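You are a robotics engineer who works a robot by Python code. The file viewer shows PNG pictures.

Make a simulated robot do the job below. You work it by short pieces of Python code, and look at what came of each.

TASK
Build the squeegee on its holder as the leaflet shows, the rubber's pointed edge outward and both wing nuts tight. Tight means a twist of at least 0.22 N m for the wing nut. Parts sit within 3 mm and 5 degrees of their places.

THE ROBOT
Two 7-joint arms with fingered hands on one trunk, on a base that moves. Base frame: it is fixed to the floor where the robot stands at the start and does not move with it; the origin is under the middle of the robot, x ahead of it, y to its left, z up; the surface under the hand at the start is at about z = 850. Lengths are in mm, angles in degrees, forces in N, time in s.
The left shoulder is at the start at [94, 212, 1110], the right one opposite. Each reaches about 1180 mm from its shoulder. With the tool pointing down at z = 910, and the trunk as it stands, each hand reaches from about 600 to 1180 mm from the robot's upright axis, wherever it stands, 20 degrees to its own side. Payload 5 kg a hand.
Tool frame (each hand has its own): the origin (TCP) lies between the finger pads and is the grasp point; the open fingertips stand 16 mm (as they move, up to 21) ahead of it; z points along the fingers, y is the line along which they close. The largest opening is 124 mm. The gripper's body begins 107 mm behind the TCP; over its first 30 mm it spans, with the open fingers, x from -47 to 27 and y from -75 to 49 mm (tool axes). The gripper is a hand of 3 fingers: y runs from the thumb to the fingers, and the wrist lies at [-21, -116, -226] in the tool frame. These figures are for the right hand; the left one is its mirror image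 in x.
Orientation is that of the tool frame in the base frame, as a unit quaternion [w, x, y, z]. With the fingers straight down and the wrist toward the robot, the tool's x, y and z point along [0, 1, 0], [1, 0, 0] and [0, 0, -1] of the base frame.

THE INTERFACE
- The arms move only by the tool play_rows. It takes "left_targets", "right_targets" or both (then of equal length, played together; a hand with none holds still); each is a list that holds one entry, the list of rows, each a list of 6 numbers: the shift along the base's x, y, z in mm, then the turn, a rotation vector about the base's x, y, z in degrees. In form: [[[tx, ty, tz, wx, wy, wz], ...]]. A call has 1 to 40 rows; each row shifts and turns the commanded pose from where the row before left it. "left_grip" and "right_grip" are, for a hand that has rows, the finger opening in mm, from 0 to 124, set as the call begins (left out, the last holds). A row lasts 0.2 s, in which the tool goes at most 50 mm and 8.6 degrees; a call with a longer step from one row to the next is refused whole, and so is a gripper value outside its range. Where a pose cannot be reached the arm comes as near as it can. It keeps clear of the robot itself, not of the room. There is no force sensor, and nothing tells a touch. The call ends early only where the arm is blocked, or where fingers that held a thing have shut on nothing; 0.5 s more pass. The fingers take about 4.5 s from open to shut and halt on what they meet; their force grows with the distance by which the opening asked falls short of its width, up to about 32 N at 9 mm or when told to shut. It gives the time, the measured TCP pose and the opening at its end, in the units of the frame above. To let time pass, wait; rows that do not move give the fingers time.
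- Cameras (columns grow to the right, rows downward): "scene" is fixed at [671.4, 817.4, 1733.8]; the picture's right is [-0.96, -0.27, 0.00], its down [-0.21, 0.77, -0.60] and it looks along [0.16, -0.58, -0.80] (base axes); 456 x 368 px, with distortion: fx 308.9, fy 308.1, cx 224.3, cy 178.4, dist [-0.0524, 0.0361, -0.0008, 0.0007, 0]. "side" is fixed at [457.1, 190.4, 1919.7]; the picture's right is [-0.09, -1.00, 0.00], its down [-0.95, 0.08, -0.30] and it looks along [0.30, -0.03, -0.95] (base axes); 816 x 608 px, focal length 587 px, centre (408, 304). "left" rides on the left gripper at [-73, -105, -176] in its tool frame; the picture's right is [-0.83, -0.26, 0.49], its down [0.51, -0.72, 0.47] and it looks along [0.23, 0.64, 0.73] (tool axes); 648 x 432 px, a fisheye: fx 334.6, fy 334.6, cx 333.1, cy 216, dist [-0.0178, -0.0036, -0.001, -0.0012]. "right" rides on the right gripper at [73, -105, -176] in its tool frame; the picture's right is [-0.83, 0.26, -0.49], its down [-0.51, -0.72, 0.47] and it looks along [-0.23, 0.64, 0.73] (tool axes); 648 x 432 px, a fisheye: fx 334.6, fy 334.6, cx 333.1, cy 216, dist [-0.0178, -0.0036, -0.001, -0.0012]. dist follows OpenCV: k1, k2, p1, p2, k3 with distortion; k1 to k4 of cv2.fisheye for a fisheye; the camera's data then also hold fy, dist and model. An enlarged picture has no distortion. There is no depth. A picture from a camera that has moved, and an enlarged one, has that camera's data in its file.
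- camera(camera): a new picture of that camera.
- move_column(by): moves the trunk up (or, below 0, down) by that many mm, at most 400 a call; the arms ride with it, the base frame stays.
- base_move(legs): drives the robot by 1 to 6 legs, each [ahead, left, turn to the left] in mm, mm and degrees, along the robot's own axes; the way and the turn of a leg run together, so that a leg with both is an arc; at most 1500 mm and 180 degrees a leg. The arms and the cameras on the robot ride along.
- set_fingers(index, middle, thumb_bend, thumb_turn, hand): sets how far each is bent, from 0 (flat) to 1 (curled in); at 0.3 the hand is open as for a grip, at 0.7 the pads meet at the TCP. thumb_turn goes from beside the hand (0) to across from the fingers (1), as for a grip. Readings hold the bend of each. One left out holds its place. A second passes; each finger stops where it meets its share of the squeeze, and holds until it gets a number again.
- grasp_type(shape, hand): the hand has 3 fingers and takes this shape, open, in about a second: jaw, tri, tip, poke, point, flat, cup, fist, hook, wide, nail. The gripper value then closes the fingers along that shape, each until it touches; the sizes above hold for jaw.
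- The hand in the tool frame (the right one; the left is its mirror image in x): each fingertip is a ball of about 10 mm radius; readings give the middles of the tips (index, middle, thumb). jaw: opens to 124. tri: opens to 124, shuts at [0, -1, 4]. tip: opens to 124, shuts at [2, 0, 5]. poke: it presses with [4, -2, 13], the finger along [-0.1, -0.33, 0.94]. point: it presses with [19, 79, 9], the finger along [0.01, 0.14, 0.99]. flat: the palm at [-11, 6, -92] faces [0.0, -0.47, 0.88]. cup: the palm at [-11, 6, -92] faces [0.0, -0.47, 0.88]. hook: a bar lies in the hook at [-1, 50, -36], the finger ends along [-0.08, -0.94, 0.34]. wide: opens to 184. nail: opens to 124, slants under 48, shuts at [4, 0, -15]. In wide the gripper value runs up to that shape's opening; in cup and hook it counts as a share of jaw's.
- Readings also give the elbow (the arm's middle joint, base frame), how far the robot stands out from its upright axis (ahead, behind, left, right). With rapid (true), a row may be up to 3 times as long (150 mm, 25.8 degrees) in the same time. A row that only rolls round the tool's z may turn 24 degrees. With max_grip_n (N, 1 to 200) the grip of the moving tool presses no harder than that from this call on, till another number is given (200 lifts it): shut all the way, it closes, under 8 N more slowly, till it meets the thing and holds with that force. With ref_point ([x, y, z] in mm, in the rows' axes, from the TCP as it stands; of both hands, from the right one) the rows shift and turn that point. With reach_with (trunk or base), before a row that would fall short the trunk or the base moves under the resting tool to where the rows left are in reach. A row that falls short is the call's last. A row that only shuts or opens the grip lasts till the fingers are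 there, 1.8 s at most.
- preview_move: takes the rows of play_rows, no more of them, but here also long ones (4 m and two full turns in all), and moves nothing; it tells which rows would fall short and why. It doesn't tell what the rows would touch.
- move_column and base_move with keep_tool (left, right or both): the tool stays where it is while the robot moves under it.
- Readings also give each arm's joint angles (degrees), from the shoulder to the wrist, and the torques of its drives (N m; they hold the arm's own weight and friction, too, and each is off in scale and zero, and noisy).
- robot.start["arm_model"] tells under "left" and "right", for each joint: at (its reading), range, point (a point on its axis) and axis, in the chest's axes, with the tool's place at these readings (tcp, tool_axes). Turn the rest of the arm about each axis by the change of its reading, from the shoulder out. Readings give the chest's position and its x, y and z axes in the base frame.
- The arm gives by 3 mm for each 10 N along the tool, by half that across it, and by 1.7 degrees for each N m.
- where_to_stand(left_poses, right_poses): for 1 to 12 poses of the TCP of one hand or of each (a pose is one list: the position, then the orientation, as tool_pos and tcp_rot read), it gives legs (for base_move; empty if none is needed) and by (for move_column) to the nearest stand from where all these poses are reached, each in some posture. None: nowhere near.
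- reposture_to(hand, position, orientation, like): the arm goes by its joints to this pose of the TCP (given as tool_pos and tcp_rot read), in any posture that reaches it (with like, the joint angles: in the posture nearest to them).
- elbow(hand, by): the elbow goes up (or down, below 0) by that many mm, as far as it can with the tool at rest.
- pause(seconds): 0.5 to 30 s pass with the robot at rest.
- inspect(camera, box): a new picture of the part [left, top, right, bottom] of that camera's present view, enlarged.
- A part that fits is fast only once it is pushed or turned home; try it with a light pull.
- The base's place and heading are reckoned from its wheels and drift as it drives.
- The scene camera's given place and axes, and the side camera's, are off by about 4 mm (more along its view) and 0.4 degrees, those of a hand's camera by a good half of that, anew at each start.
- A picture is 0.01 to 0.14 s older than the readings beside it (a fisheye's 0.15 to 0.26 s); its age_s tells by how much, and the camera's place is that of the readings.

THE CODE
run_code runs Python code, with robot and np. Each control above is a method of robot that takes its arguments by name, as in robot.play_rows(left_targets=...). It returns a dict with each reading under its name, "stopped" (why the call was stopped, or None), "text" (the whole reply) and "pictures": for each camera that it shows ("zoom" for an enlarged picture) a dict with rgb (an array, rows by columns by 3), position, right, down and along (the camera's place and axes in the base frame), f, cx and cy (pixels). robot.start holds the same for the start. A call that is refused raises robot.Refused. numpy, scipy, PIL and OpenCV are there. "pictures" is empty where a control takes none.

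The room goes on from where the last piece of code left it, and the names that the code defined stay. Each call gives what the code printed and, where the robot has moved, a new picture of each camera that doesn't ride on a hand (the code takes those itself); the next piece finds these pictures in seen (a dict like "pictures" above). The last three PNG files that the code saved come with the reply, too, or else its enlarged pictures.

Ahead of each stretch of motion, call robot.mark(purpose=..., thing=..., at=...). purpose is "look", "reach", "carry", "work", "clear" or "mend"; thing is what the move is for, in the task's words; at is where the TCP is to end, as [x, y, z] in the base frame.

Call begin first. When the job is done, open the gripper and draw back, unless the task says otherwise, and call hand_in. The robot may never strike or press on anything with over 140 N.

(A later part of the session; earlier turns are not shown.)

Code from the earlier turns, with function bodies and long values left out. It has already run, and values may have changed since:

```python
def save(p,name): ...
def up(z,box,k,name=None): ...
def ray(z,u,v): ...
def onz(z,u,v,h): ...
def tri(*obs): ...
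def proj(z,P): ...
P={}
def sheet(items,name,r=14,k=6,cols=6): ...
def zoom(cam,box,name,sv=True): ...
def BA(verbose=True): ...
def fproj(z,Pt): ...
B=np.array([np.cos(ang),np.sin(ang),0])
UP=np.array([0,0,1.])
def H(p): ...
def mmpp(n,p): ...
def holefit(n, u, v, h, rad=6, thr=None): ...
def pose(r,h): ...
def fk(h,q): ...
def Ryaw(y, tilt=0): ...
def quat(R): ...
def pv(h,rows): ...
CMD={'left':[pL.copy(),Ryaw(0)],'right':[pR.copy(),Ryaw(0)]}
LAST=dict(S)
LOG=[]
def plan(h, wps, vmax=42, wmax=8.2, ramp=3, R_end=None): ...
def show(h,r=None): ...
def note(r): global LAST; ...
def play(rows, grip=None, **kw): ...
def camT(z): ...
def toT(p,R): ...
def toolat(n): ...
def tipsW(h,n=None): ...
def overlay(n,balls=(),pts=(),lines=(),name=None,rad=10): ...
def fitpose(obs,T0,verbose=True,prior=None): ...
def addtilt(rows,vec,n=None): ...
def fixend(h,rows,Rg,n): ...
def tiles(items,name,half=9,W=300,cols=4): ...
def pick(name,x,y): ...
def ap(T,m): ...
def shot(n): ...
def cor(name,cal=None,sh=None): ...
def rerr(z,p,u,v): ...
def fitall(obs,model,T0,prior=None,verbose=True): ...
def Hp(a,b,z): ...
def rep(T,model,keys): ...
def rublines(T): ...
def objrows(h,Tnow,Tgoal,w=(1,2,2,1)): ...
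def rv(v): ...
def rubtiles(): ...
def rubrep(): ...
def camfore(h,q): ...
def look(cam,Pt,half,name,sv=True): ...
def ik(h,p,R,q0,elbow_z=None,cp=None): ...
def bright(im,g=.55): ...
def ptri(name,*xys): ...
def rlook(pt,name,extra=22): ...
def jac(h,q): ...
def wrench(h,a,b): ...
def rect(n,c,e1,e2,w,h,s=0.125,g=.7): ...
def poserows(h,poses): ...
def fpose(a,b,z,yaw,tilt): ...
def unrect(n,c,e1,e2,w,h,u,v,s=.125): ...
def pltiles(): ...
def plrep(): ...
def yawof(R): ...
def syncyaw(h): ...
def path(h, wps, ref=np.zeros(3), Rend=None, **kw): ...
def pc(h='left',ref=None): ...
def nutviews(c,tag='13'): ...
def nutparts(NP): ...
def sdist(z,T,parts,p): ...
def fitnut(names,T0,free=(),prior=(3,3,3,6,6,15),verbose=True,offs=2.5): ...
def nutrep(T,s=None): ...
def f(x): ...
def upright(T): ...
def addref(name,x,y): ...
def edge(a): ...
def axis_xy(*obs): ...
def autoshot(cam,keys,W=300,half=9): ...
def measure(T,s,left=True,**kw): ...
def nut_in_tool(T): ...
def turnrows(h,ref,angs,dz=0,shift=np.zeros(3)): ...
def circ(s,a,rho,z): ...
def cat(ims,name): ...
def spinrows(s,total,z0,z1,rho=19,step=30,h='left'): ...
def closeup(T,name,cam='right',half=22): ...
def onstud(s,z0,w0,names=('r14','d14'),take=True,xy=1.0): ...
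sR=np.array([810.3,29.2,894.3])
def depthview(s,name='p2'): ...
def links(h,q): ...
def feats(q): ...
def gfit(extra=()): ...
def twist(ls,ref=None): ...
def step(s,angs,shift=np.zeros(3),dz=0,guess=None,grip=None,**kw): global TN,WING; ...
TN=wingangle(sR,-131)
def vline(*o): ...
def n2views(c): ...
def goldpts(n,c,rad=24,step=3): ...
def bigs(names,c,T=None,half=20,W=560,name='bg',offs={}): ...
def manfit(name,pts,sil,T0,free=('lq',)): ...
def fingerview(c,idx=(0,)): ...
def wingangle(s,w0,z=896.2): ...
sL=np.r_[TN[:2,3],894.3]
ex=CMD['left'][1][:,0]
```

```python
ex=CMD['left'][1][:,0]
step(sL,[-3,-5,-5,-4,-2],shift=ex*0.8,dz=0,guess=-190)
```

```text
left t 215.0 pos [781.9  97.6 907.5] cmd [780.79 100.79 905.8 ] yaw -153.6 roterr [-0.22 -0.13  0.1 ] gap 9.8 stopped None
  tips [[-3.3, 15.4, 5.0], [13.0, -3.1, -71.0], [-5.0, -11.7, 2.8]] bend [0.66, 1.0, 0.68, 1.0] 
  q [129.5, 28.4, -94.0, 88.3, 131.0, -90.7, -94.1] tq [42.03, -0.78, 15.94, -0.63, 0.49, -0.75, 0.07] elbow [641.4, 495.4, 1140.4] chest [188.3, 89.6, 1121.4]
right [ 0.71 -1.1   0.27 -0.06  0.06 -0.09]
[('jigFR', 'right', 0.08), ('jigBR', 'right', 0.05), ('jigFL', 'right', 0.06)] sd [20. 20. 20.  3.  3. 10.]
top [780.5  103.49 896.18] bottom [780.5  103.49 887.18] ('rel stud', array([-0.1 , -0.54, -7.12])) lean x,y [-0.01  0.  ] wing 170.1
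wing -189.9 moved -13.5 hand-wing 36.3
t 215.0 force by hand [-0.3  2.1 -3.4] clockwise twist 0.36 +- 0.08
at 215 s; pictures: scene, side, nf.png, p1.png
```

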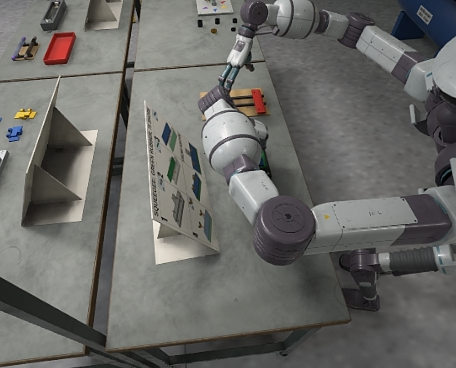

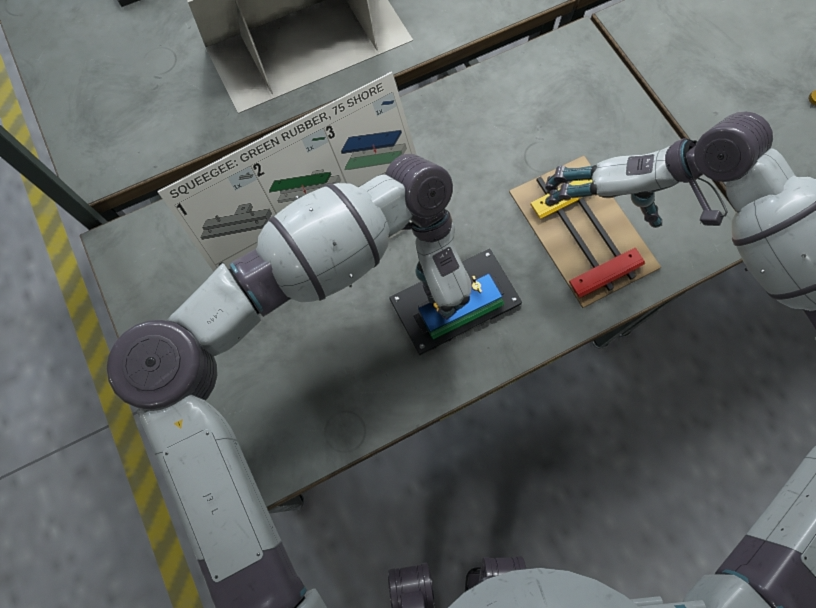

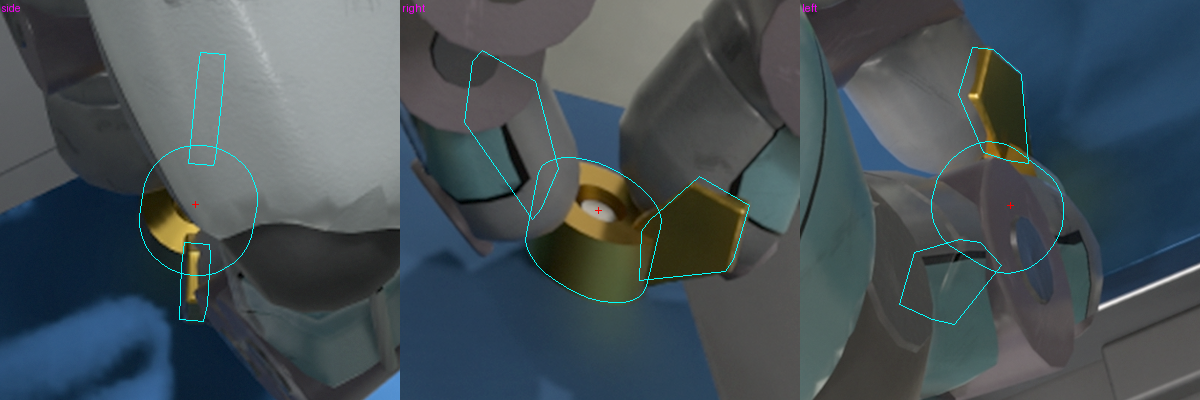

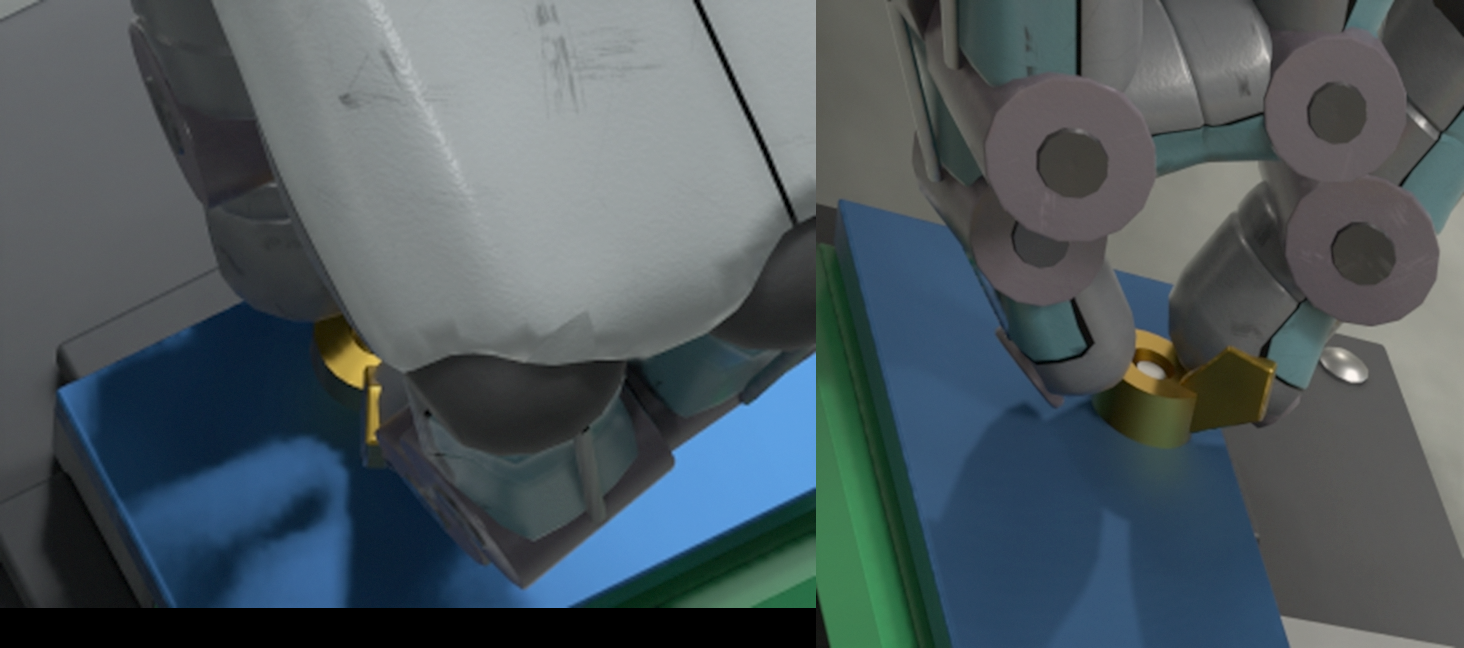

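```python
for l in LOG:
    if l.get('left_shape')=='tip' and l['left_finger_gap']<30 and l['time']>120:
        t=np.array(l['left_fingertips']);print(round(yawof(pose(l,'left')[1]),1),t[0],t[2],end=' ');twist([l])
ls=[]
for i in range(6):
    r=robot.camera(camera='scene');print(r.keys() if i==0 else '',r.get('left_joint torques'))
```

```text
89.4 [-3.1 18.7  4.9] [ -0.3 -20.5   3.4] t 126.0 force by hand [0.5 0.  0.6] clockwise twist 0.04 +- 0.08
86.0 [-2.2 15.5  5.4] [ -0.1 -17.2   3.9] t 127.3 force by hand [-0.1 -0.1  0.1] clockwise twist -0.09 +- 0.08
36.7 [-2.2 15.5  5.4] [ -1.3 -18.    2.9] t 129.2 force by hand [-0.2  1.5  0.6] clockwise twist 0.11 +- 0.08
1.6 [-3.2 14.5  4.8] [ -0.9 -15.1   2.9] t 130.7 force by hand [-0.7  0.1 -1.8] clockwise twist -0.04 +- 0.08
-24.8 [-2.9 15.   4.6] [ -0.6 -16.4   4. ] t 132.0 force by hand [0.6 1.5 0.3] clockwise twist 0.05 +- 0.09
-51.9 [-2.7 15.   5. ] [ -3.  -17.1   4.3] t 133.3 force by hand [ 0.5  0.4 -2.1] clockwise twist 0.14 +- 0.10
-78.6 [-2.  15.7  6.3] [ -2.8 -17.4   4. ] t 134.6 force by hand [ 0.3  0.3 -1.9] clockwise twist 0.02 +- 0.09
-90.3 [-1.7 17.   5.6] [ -3.8 -16.8   4.6] t 135.6 force by hand [ 1.2 -0.7 -2.4] clockwise twist 0.26 +- 0.09
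-103.3 [-1.9 19.3  5.6] [ -6.3 -17.5   4.1] t 136.9 force by hand [-3.9  2.6 -1.7] clockwise twist 0.06 +- 0.08
-116.1 [-3.1 15.6  5.3] [ -7.1 -11.3   3.2] t 138.3 force by hand [2.5 2.4 0.1] clockwise twist 0.31 +- 0.08
-129.2 [-0.9 17.1  5.5] [ -7.7 -13.9   3.4] t 139.6 force by hand [-2.4  3.6 -1.6] clockwise twist 0.27 +- 0.08
-142.0 [-1.6 16.1  6.5] [-10.2 -12.1   3.1] t 140.9 force by hand [-2.   4.7 -0.1] clockwise twist 0.41 +- 0.08
-120.4 [-1.8 23.1  4.8] [  0.3 -24.3   3.9] t 142.9 force by hand [0.2 0.  0.4] clockwise twist 0.21 +- 0.08
25.4 [-2.3 16.5  5.2] [ -0.2 -17.5   4.3] t 206.5 force by hand [ 0.  -0.2 -0.6] clockwise twist -0.03 +- 0.08
-47.9 [-2.3 16.5  5.2] [ -0.1 -18.    2.9] t 209.2 force by hand [ 0.5 -1.4 -0.6] clockwise twist 0.01 +- 0.09
-88.3 [-2.6 13.2  4.9] [ -2.2 -10.7   2.2] t 210.9 force by hand [ 1.   0.2 -3.7] clockwise twist -0.02 +- 0.09
-113.9 [-1.9 17.1  6.5] [ -2.5 -14.4   4.3] t 212.2 force by hand [ 0.3  0.7 -3.1] clockwise twist 0.10 +- 0.08
-134.7 [-3.1 14.1  4.8] [ -2.5 -12.2   2.9] t 213.6 force by hand [-2.   1.1 -3.8] clockwise twist 0.26 +- 0.08
-153.5 [-3.3 15.4  5. ] [ -5.  -11.7   2.8] t 215.0 force by hand [-0.3  2.1 -3.4] clockwise twist 0.36 +- 0.08
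dict_keys(['stopped', 'text', 'taken', 'pictures']) None
 None
 None
 None
 None
 None
at 215 s; pictures: none, as the robot has not moved
```

```python
ex=CMD['left'][1][:,0]
step(sL,[-3,-4,-4,-4,-2],shift=ex*0.6,dz=-0.3,guess=-201)
```

```text
left t 216.3 pos [782.7  99.3 906.3] cmd [780.56 100.15 905.5 ] yaw -170.6 roterr [-0.59  0.2   0.74] gap 9.1 stopped None
  tips [[-2.3, 15.9, 4.9], [13.0, -3.1, -71.0], [-6.3, -11.4, 2.8]] bend [0.65, 1.0, 0.68, 1.0] 
  q [129.2, 24.7, -93.8, 85.6, 129.7, -99.7, -106.7] tq [42.28, 0.39, 15.33, -0.29, -0.11, -0.84, -0.02] elbow [651.9, 470.1, 1141.5] chest [188.4, 89.4, 1121.2]
right [ 0.52 -1.65 -0.1  -0.05  0.07 -0.09]
[('jigFR', 'right', 0.09), ('jigBR', 'right', 0.07), ('jigFL', 'right', 0.07)] sd [20. 20. 20.  3.  3. 10.]
top [780.82 103.76 896.16] bottom [780.82 103.76 887.16] ('rel stud', array([ 0.23, -0.28, -7.14])) lean x,y [-0.01  0.01] wing 155.3
wing -204.7 moved -14.8 hand-wing 34.1
t 216.3 force by hand [ 1.1  2.7 -4.7] clockwise twist 0.45 +- 0.08
at 216 s; pictures: scene, side, nf.png, p1.png
```

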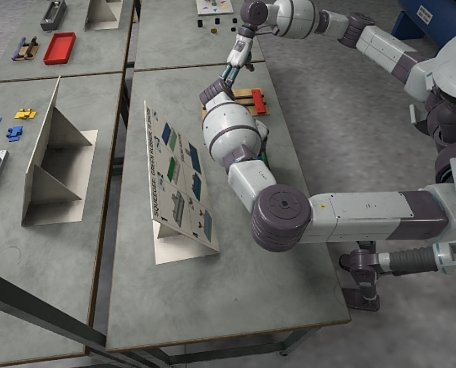

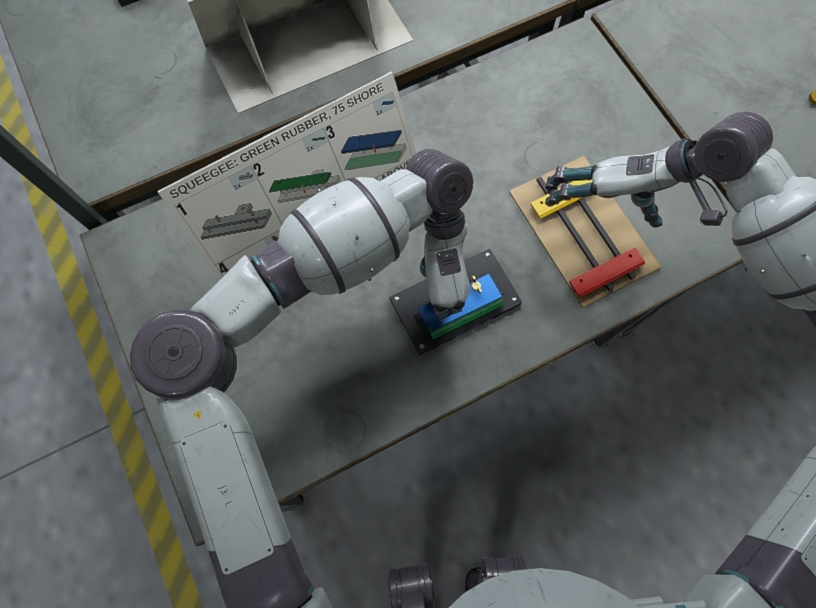

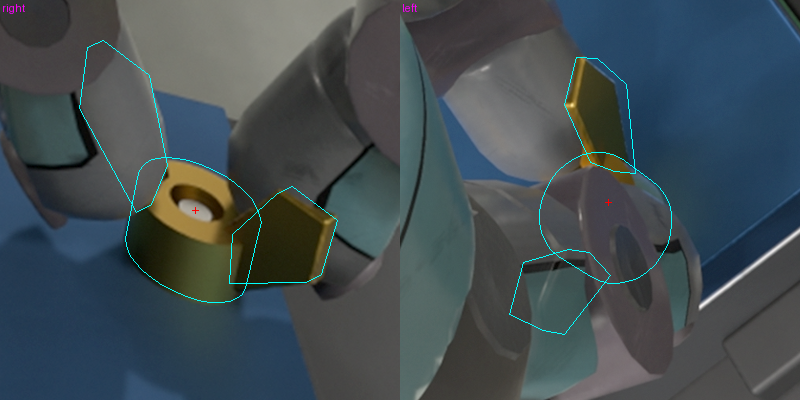

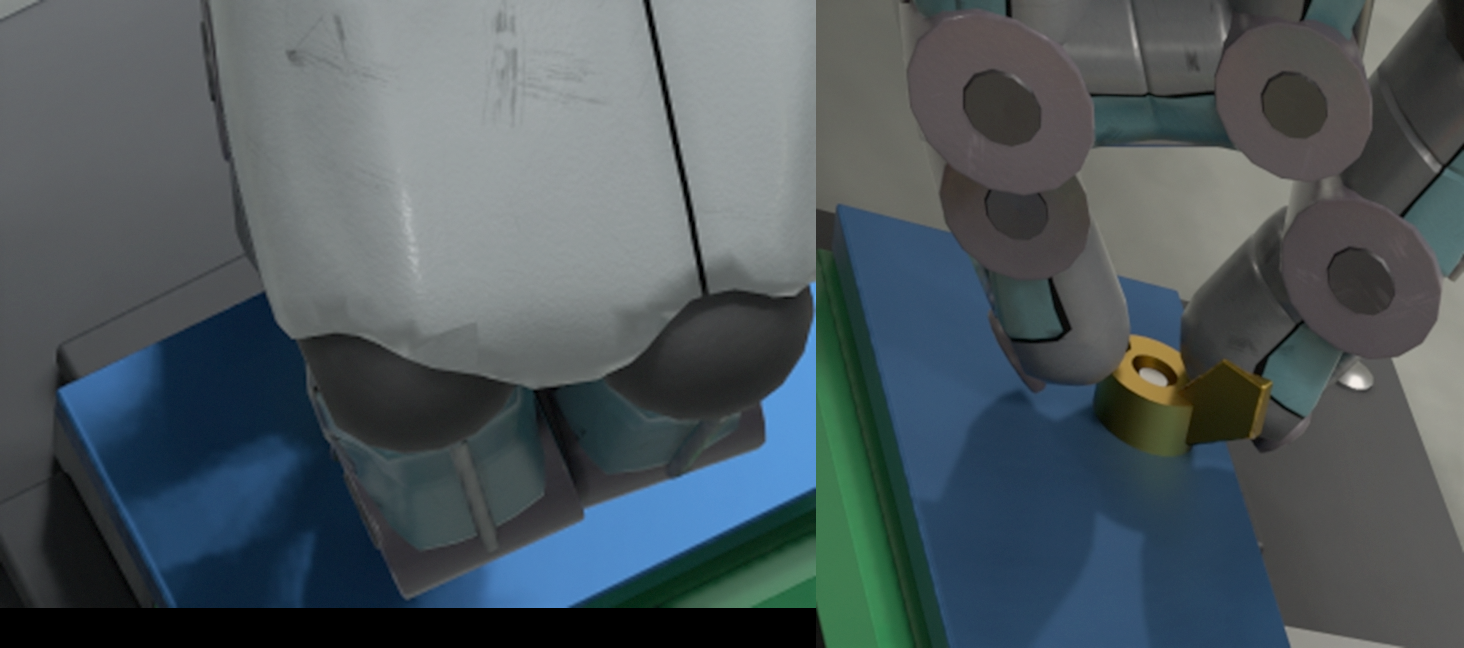

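```python
robot.mark(purpose='clear',thing='second wing nut',at=[float(x) for x in CMD['left'][0]+UP*33])
rows=[[0,0,0,0,0,1],[0,0,0,0,0,2],[0,0,0,0,0,3],[0,0,0.5,0,0,3],[0,0,3,0,0,3],[0,0,8,0,0,4],[0,0,10,0,0,5],[0,0,8,0,0,6],[0,0,3,0,0,4]]
r=play({'left':rows},grip={'left':24},max_grip_n=18);syncyaw('left');show('left');twist([LAST])
TL=onstud(sL,896,-204,names=('r14','d14','s14'));sL=np.r_[TL[:2,3],894.3]
TR=onstud(sR,896,19,names=('r14','d14','s14'));sRn=np.r_[TR[:2,3],894.3]
ims=[]
for s in(sL,sRn):
    a=np.r_[s[:2],896.];look('right',a,16,'cu',0);d=a-cor('cu')['position'];e=np.array([d[1],-d[0],0]);e/=np.linalg.norm(e);print('slope',d[2]/np.hypot(*d[:2]))
    ims.append(rect('cu',a,e,UP,10,10,s=.025))
cat(ims,'p2')
```

```text
left t 218.5 pos [781.  101.2 936.5] cmd [780.56 100.15 938.  ] yaw -139.6 roterr [ 0.16 -0.2  -0.56] gap 24.2 stopped None
  tips [[-2.9, 20.7, 6.1], [11.9, -4.4, -57.1], [-0.8, -22.7, 4.3]] bend [0.61, 0.93, 0.63, 1.0] 
  q [132.2, 31.5, -94.0, 91.2, 132.6, -84.1, -82.6] tq [42.96, -0.98, 18.7, -1.0, 1.04, 0.2, 0.24] elbow [625.4, 520.7, 1163.8] chest [188.0, 89.6, 1122.2]
t 218.5 force by hand [0.2 0.2 0.1] clockwise twist 0.02 +- 0.08
right [ 0.69 -1.67 -0.25 -0.03  0.09 -0.12]
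[('jigFR', 'right', 0.08), ('jigBR', 'right', 0.07), ('jigFL', 'right', 0.07)] sd [20. 20. 20.  3.  3. 10.]
top [780.43 103.79 896.15] bottom [780.43 103.79 887.15] ('rel stud', array([-0.17, -0.25, -7.15])) lean x,y [-0.01  0.01] wing 159.3
right [ 0.69 -1.67 -0.25 -0.03  0.09 -0.12]
[('jigFR', 'right', 0.08), ('jigBR', 'right', 0.07), ('jigFL', 'right', 0.07)] sd [20. 20. 20.  3.  3. 10.]
top [810.26  29.62 895.79] bottom [810.26  29.62 886.79] ('rel stud', array([-0.04,  0.42, -7.51])) lean x,y [-0.01 -0.  ] wing 18.5
slope -0.6547746104775692
slope -0.8165045142452385
at 218 s; pictures: scene, side, nf.png, p2.png
```

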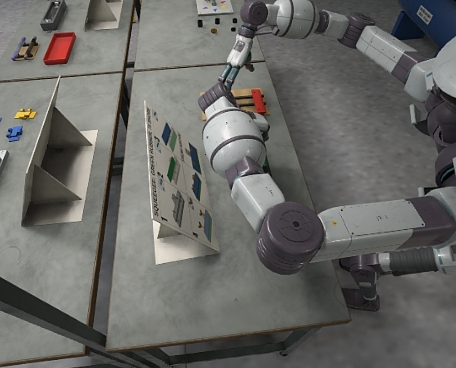

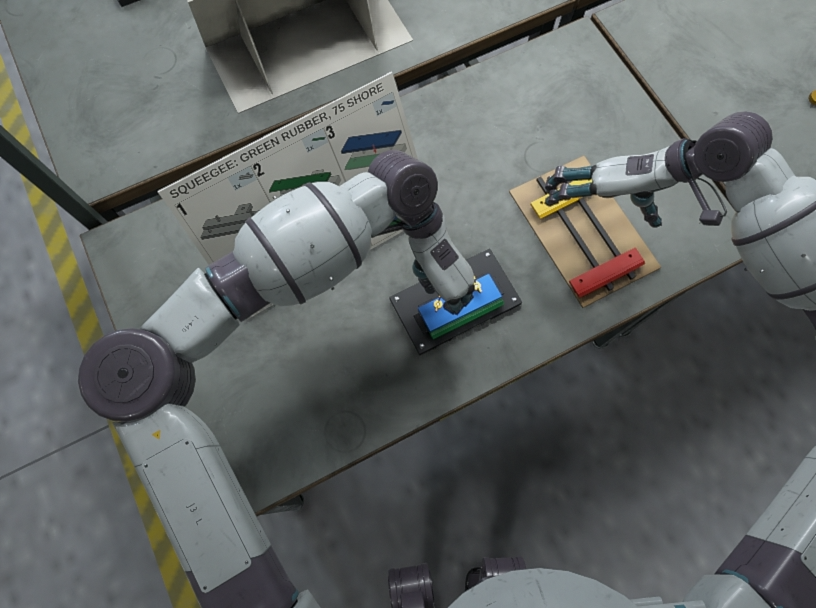

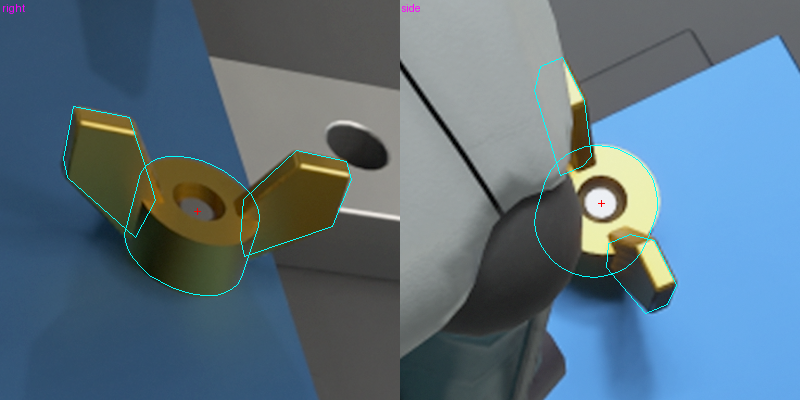

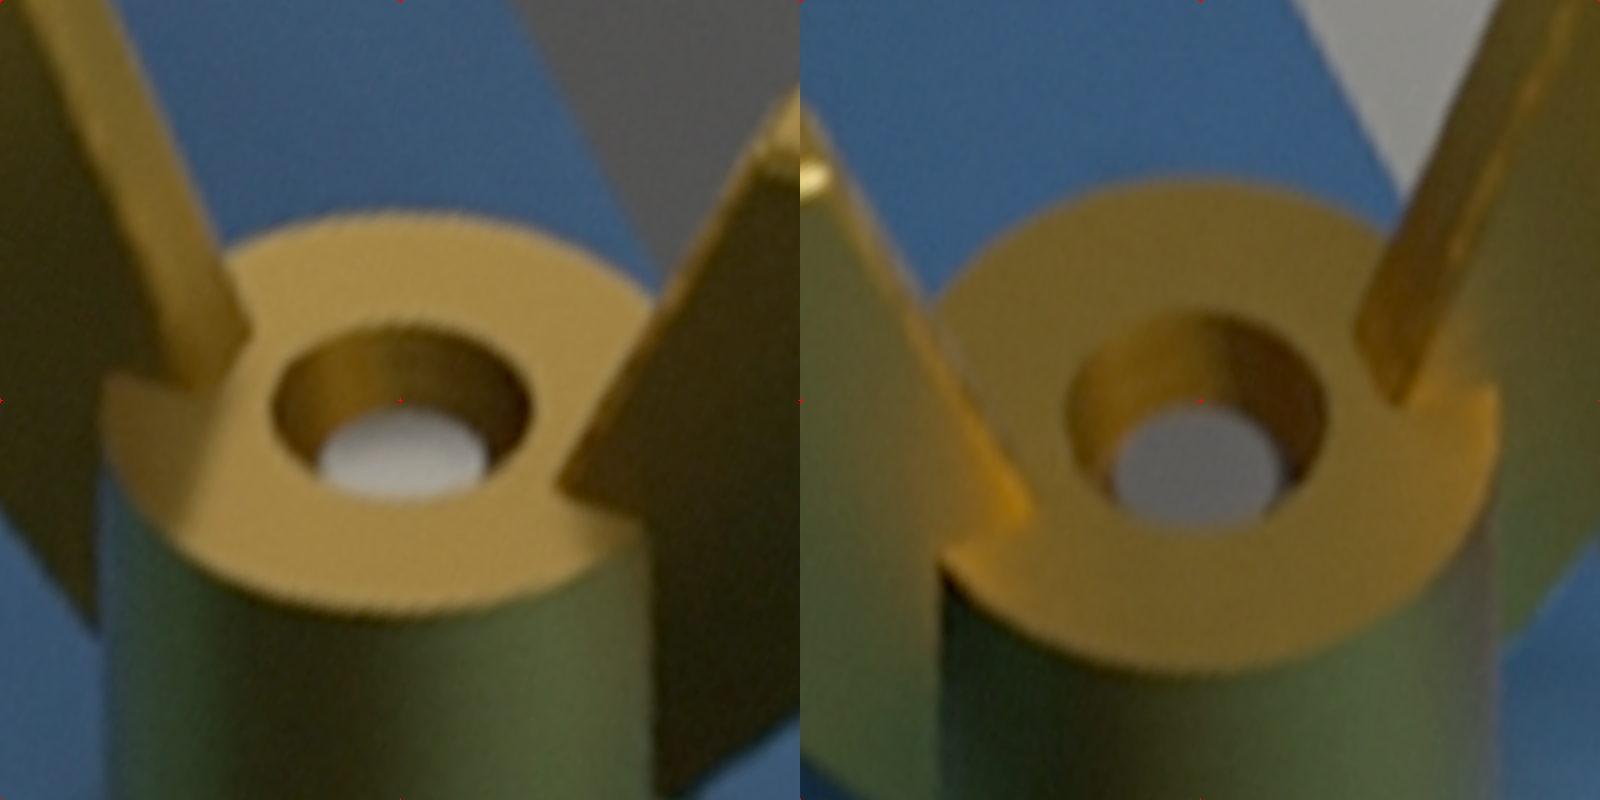

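```python
goal=np.array([700,240,1020.])
robot.mark(purpose='clear',thing='squeegee',at=[float(x) for x in goal])
rows=path('left',[(CMD['left'][0]+np.array([-15,25,40]),-132),(goal,-105)],vmax=35,ramp=3);t=pv('left',rows);print(len(rows),t[:200])
if t.startswith('every'):
    r=play({'left':rows},grip={'left':80},max_grip_n=200);show('left')
c=np.r_[(sL+sRn)[:2]/2,880]
look('side',c,125,'f1');look('right',c,95,'f2');zoom('side',[290,160,440,272],'f3')
```

```text
8 every row is in reach
left fingertips at the last pose, as now bent (base frame): [[693.0, 219.0, 1014.0], [713.0, 241.0, 1076.0], [706.0, 262.0, 1015.0]]
left t 220.5 pos [ 702.3  238.5 1021.1] cmd [ 700.  240. 1020.] yaw -105.0 roterr [-0.03 -0.23 -0.51] gap 79.5 stopped None
  tips [[-0.1, 48.6, 4.6], [11.9, -4.4, -57.1], [-0.4, -51.3, 4.5]] bend [0.44, 0.93, 0.45, 1.0] 
  q [142.9, 57.9, -94.8, 113.5, 131.5, -71.9, -53.0] tq [31.44, -6.67, 17.61, -3.16, 0.91, 0.8, 0.23] elbow [476.4, 687.0, 1193.7] chest [187.4, 90.3, 1121.1]
at 220 s; pictures: scene, side, f1.png, f2.png, f3.png
```

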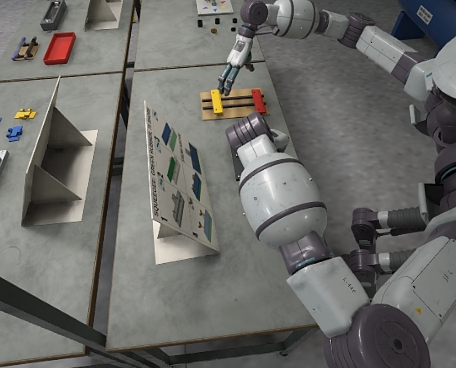

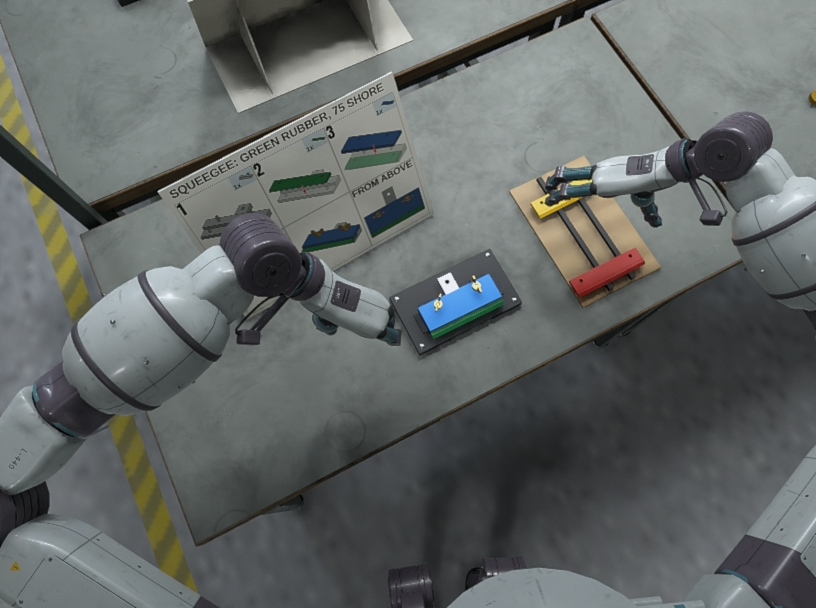

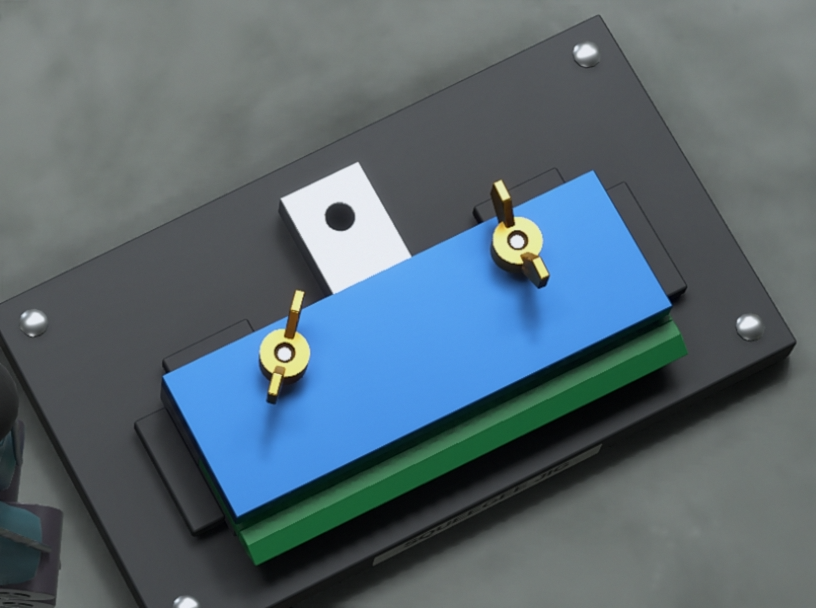

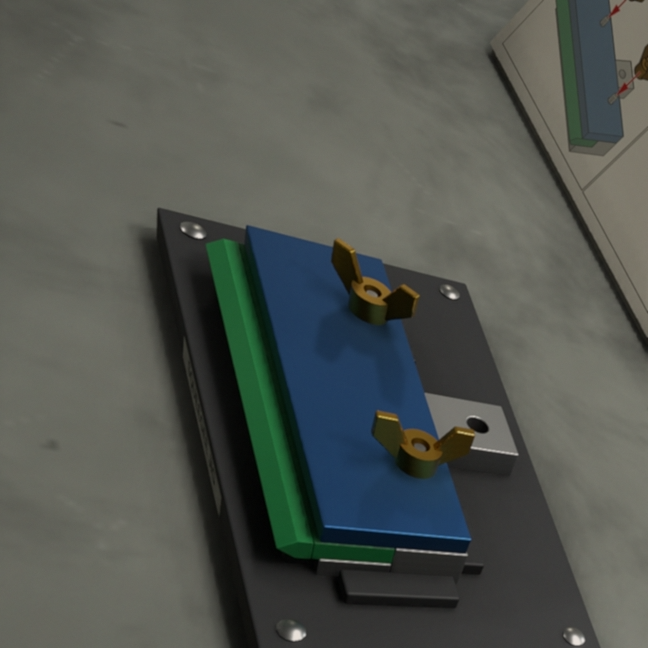

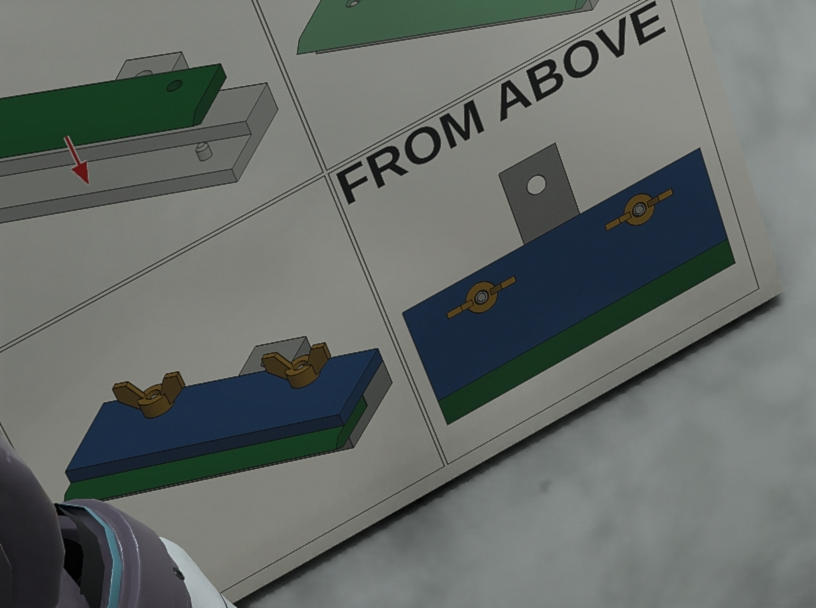

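```python
TL=onstud(sL,896,159,names=('r14','d14'));TR=onstud(sRn,896,19,names=('r14','d14'))
print(np.linalg.norm(TL[:3,3]-TR[:3,3]),LAST['left_finger_gap'],LAST['right_finger_gap'])
look('right',(P['qba']+P['qfa'])/2-UP*6-B*6,42,'f2')
```

```text
right [ 0.66 -1.29  0.72 -0.06  0.04 -0.11]
[('jigFR', 'right', 0.09), ('jigBR', 'right', 0.05), ('jigFL', 'right', 0.06)] sd [20. 20. 20.  3.  3. 10.]
top [780.52 103.79 896.06] bottom [780.52 103.79 887.06] ('rel stud', array([ 0.09,  0.  , -7.24])) lean x,y [-0.    0.01] wing 159.7
right [ 0.68 -1.23  0.71 -0.05  0.04 -0.1 ]
[('jigFR', 'right', 0.09), ('jigBR', 'right', 0.04), ('jigFL', 'right', 0.06)] sd [20. 20. 20.  3.  3. 10.]
top [810.22  29.52 895.91] bottom [810.22  29.52 886.91] ('rel stud', array([-0.04, -0.1 , -7.39])) lean x,y [-0.01  0.01] wing 18.5
79.98883714663522 79.5 166.9
at 220 s; pictures: nf.png, f2.png
```

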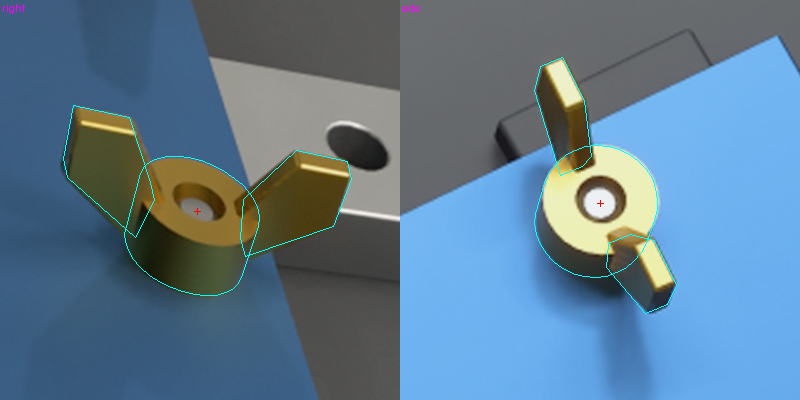

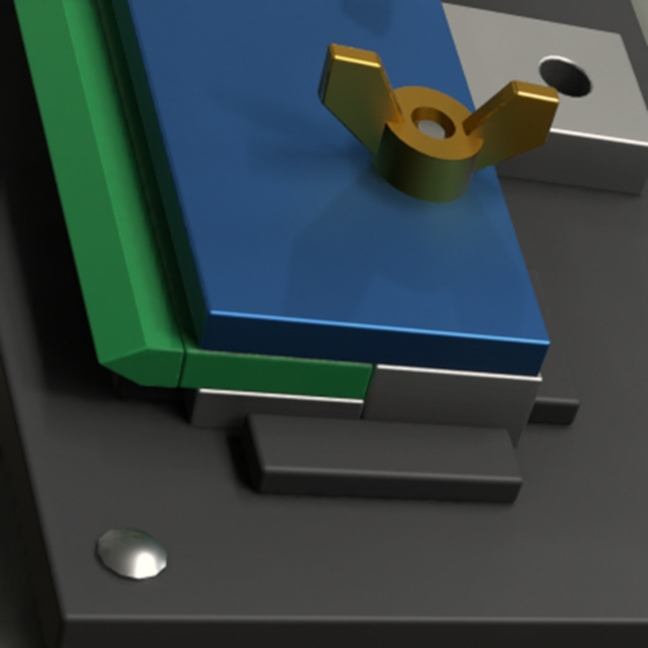

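Request:
hand_in()

```text
Handed in.
```

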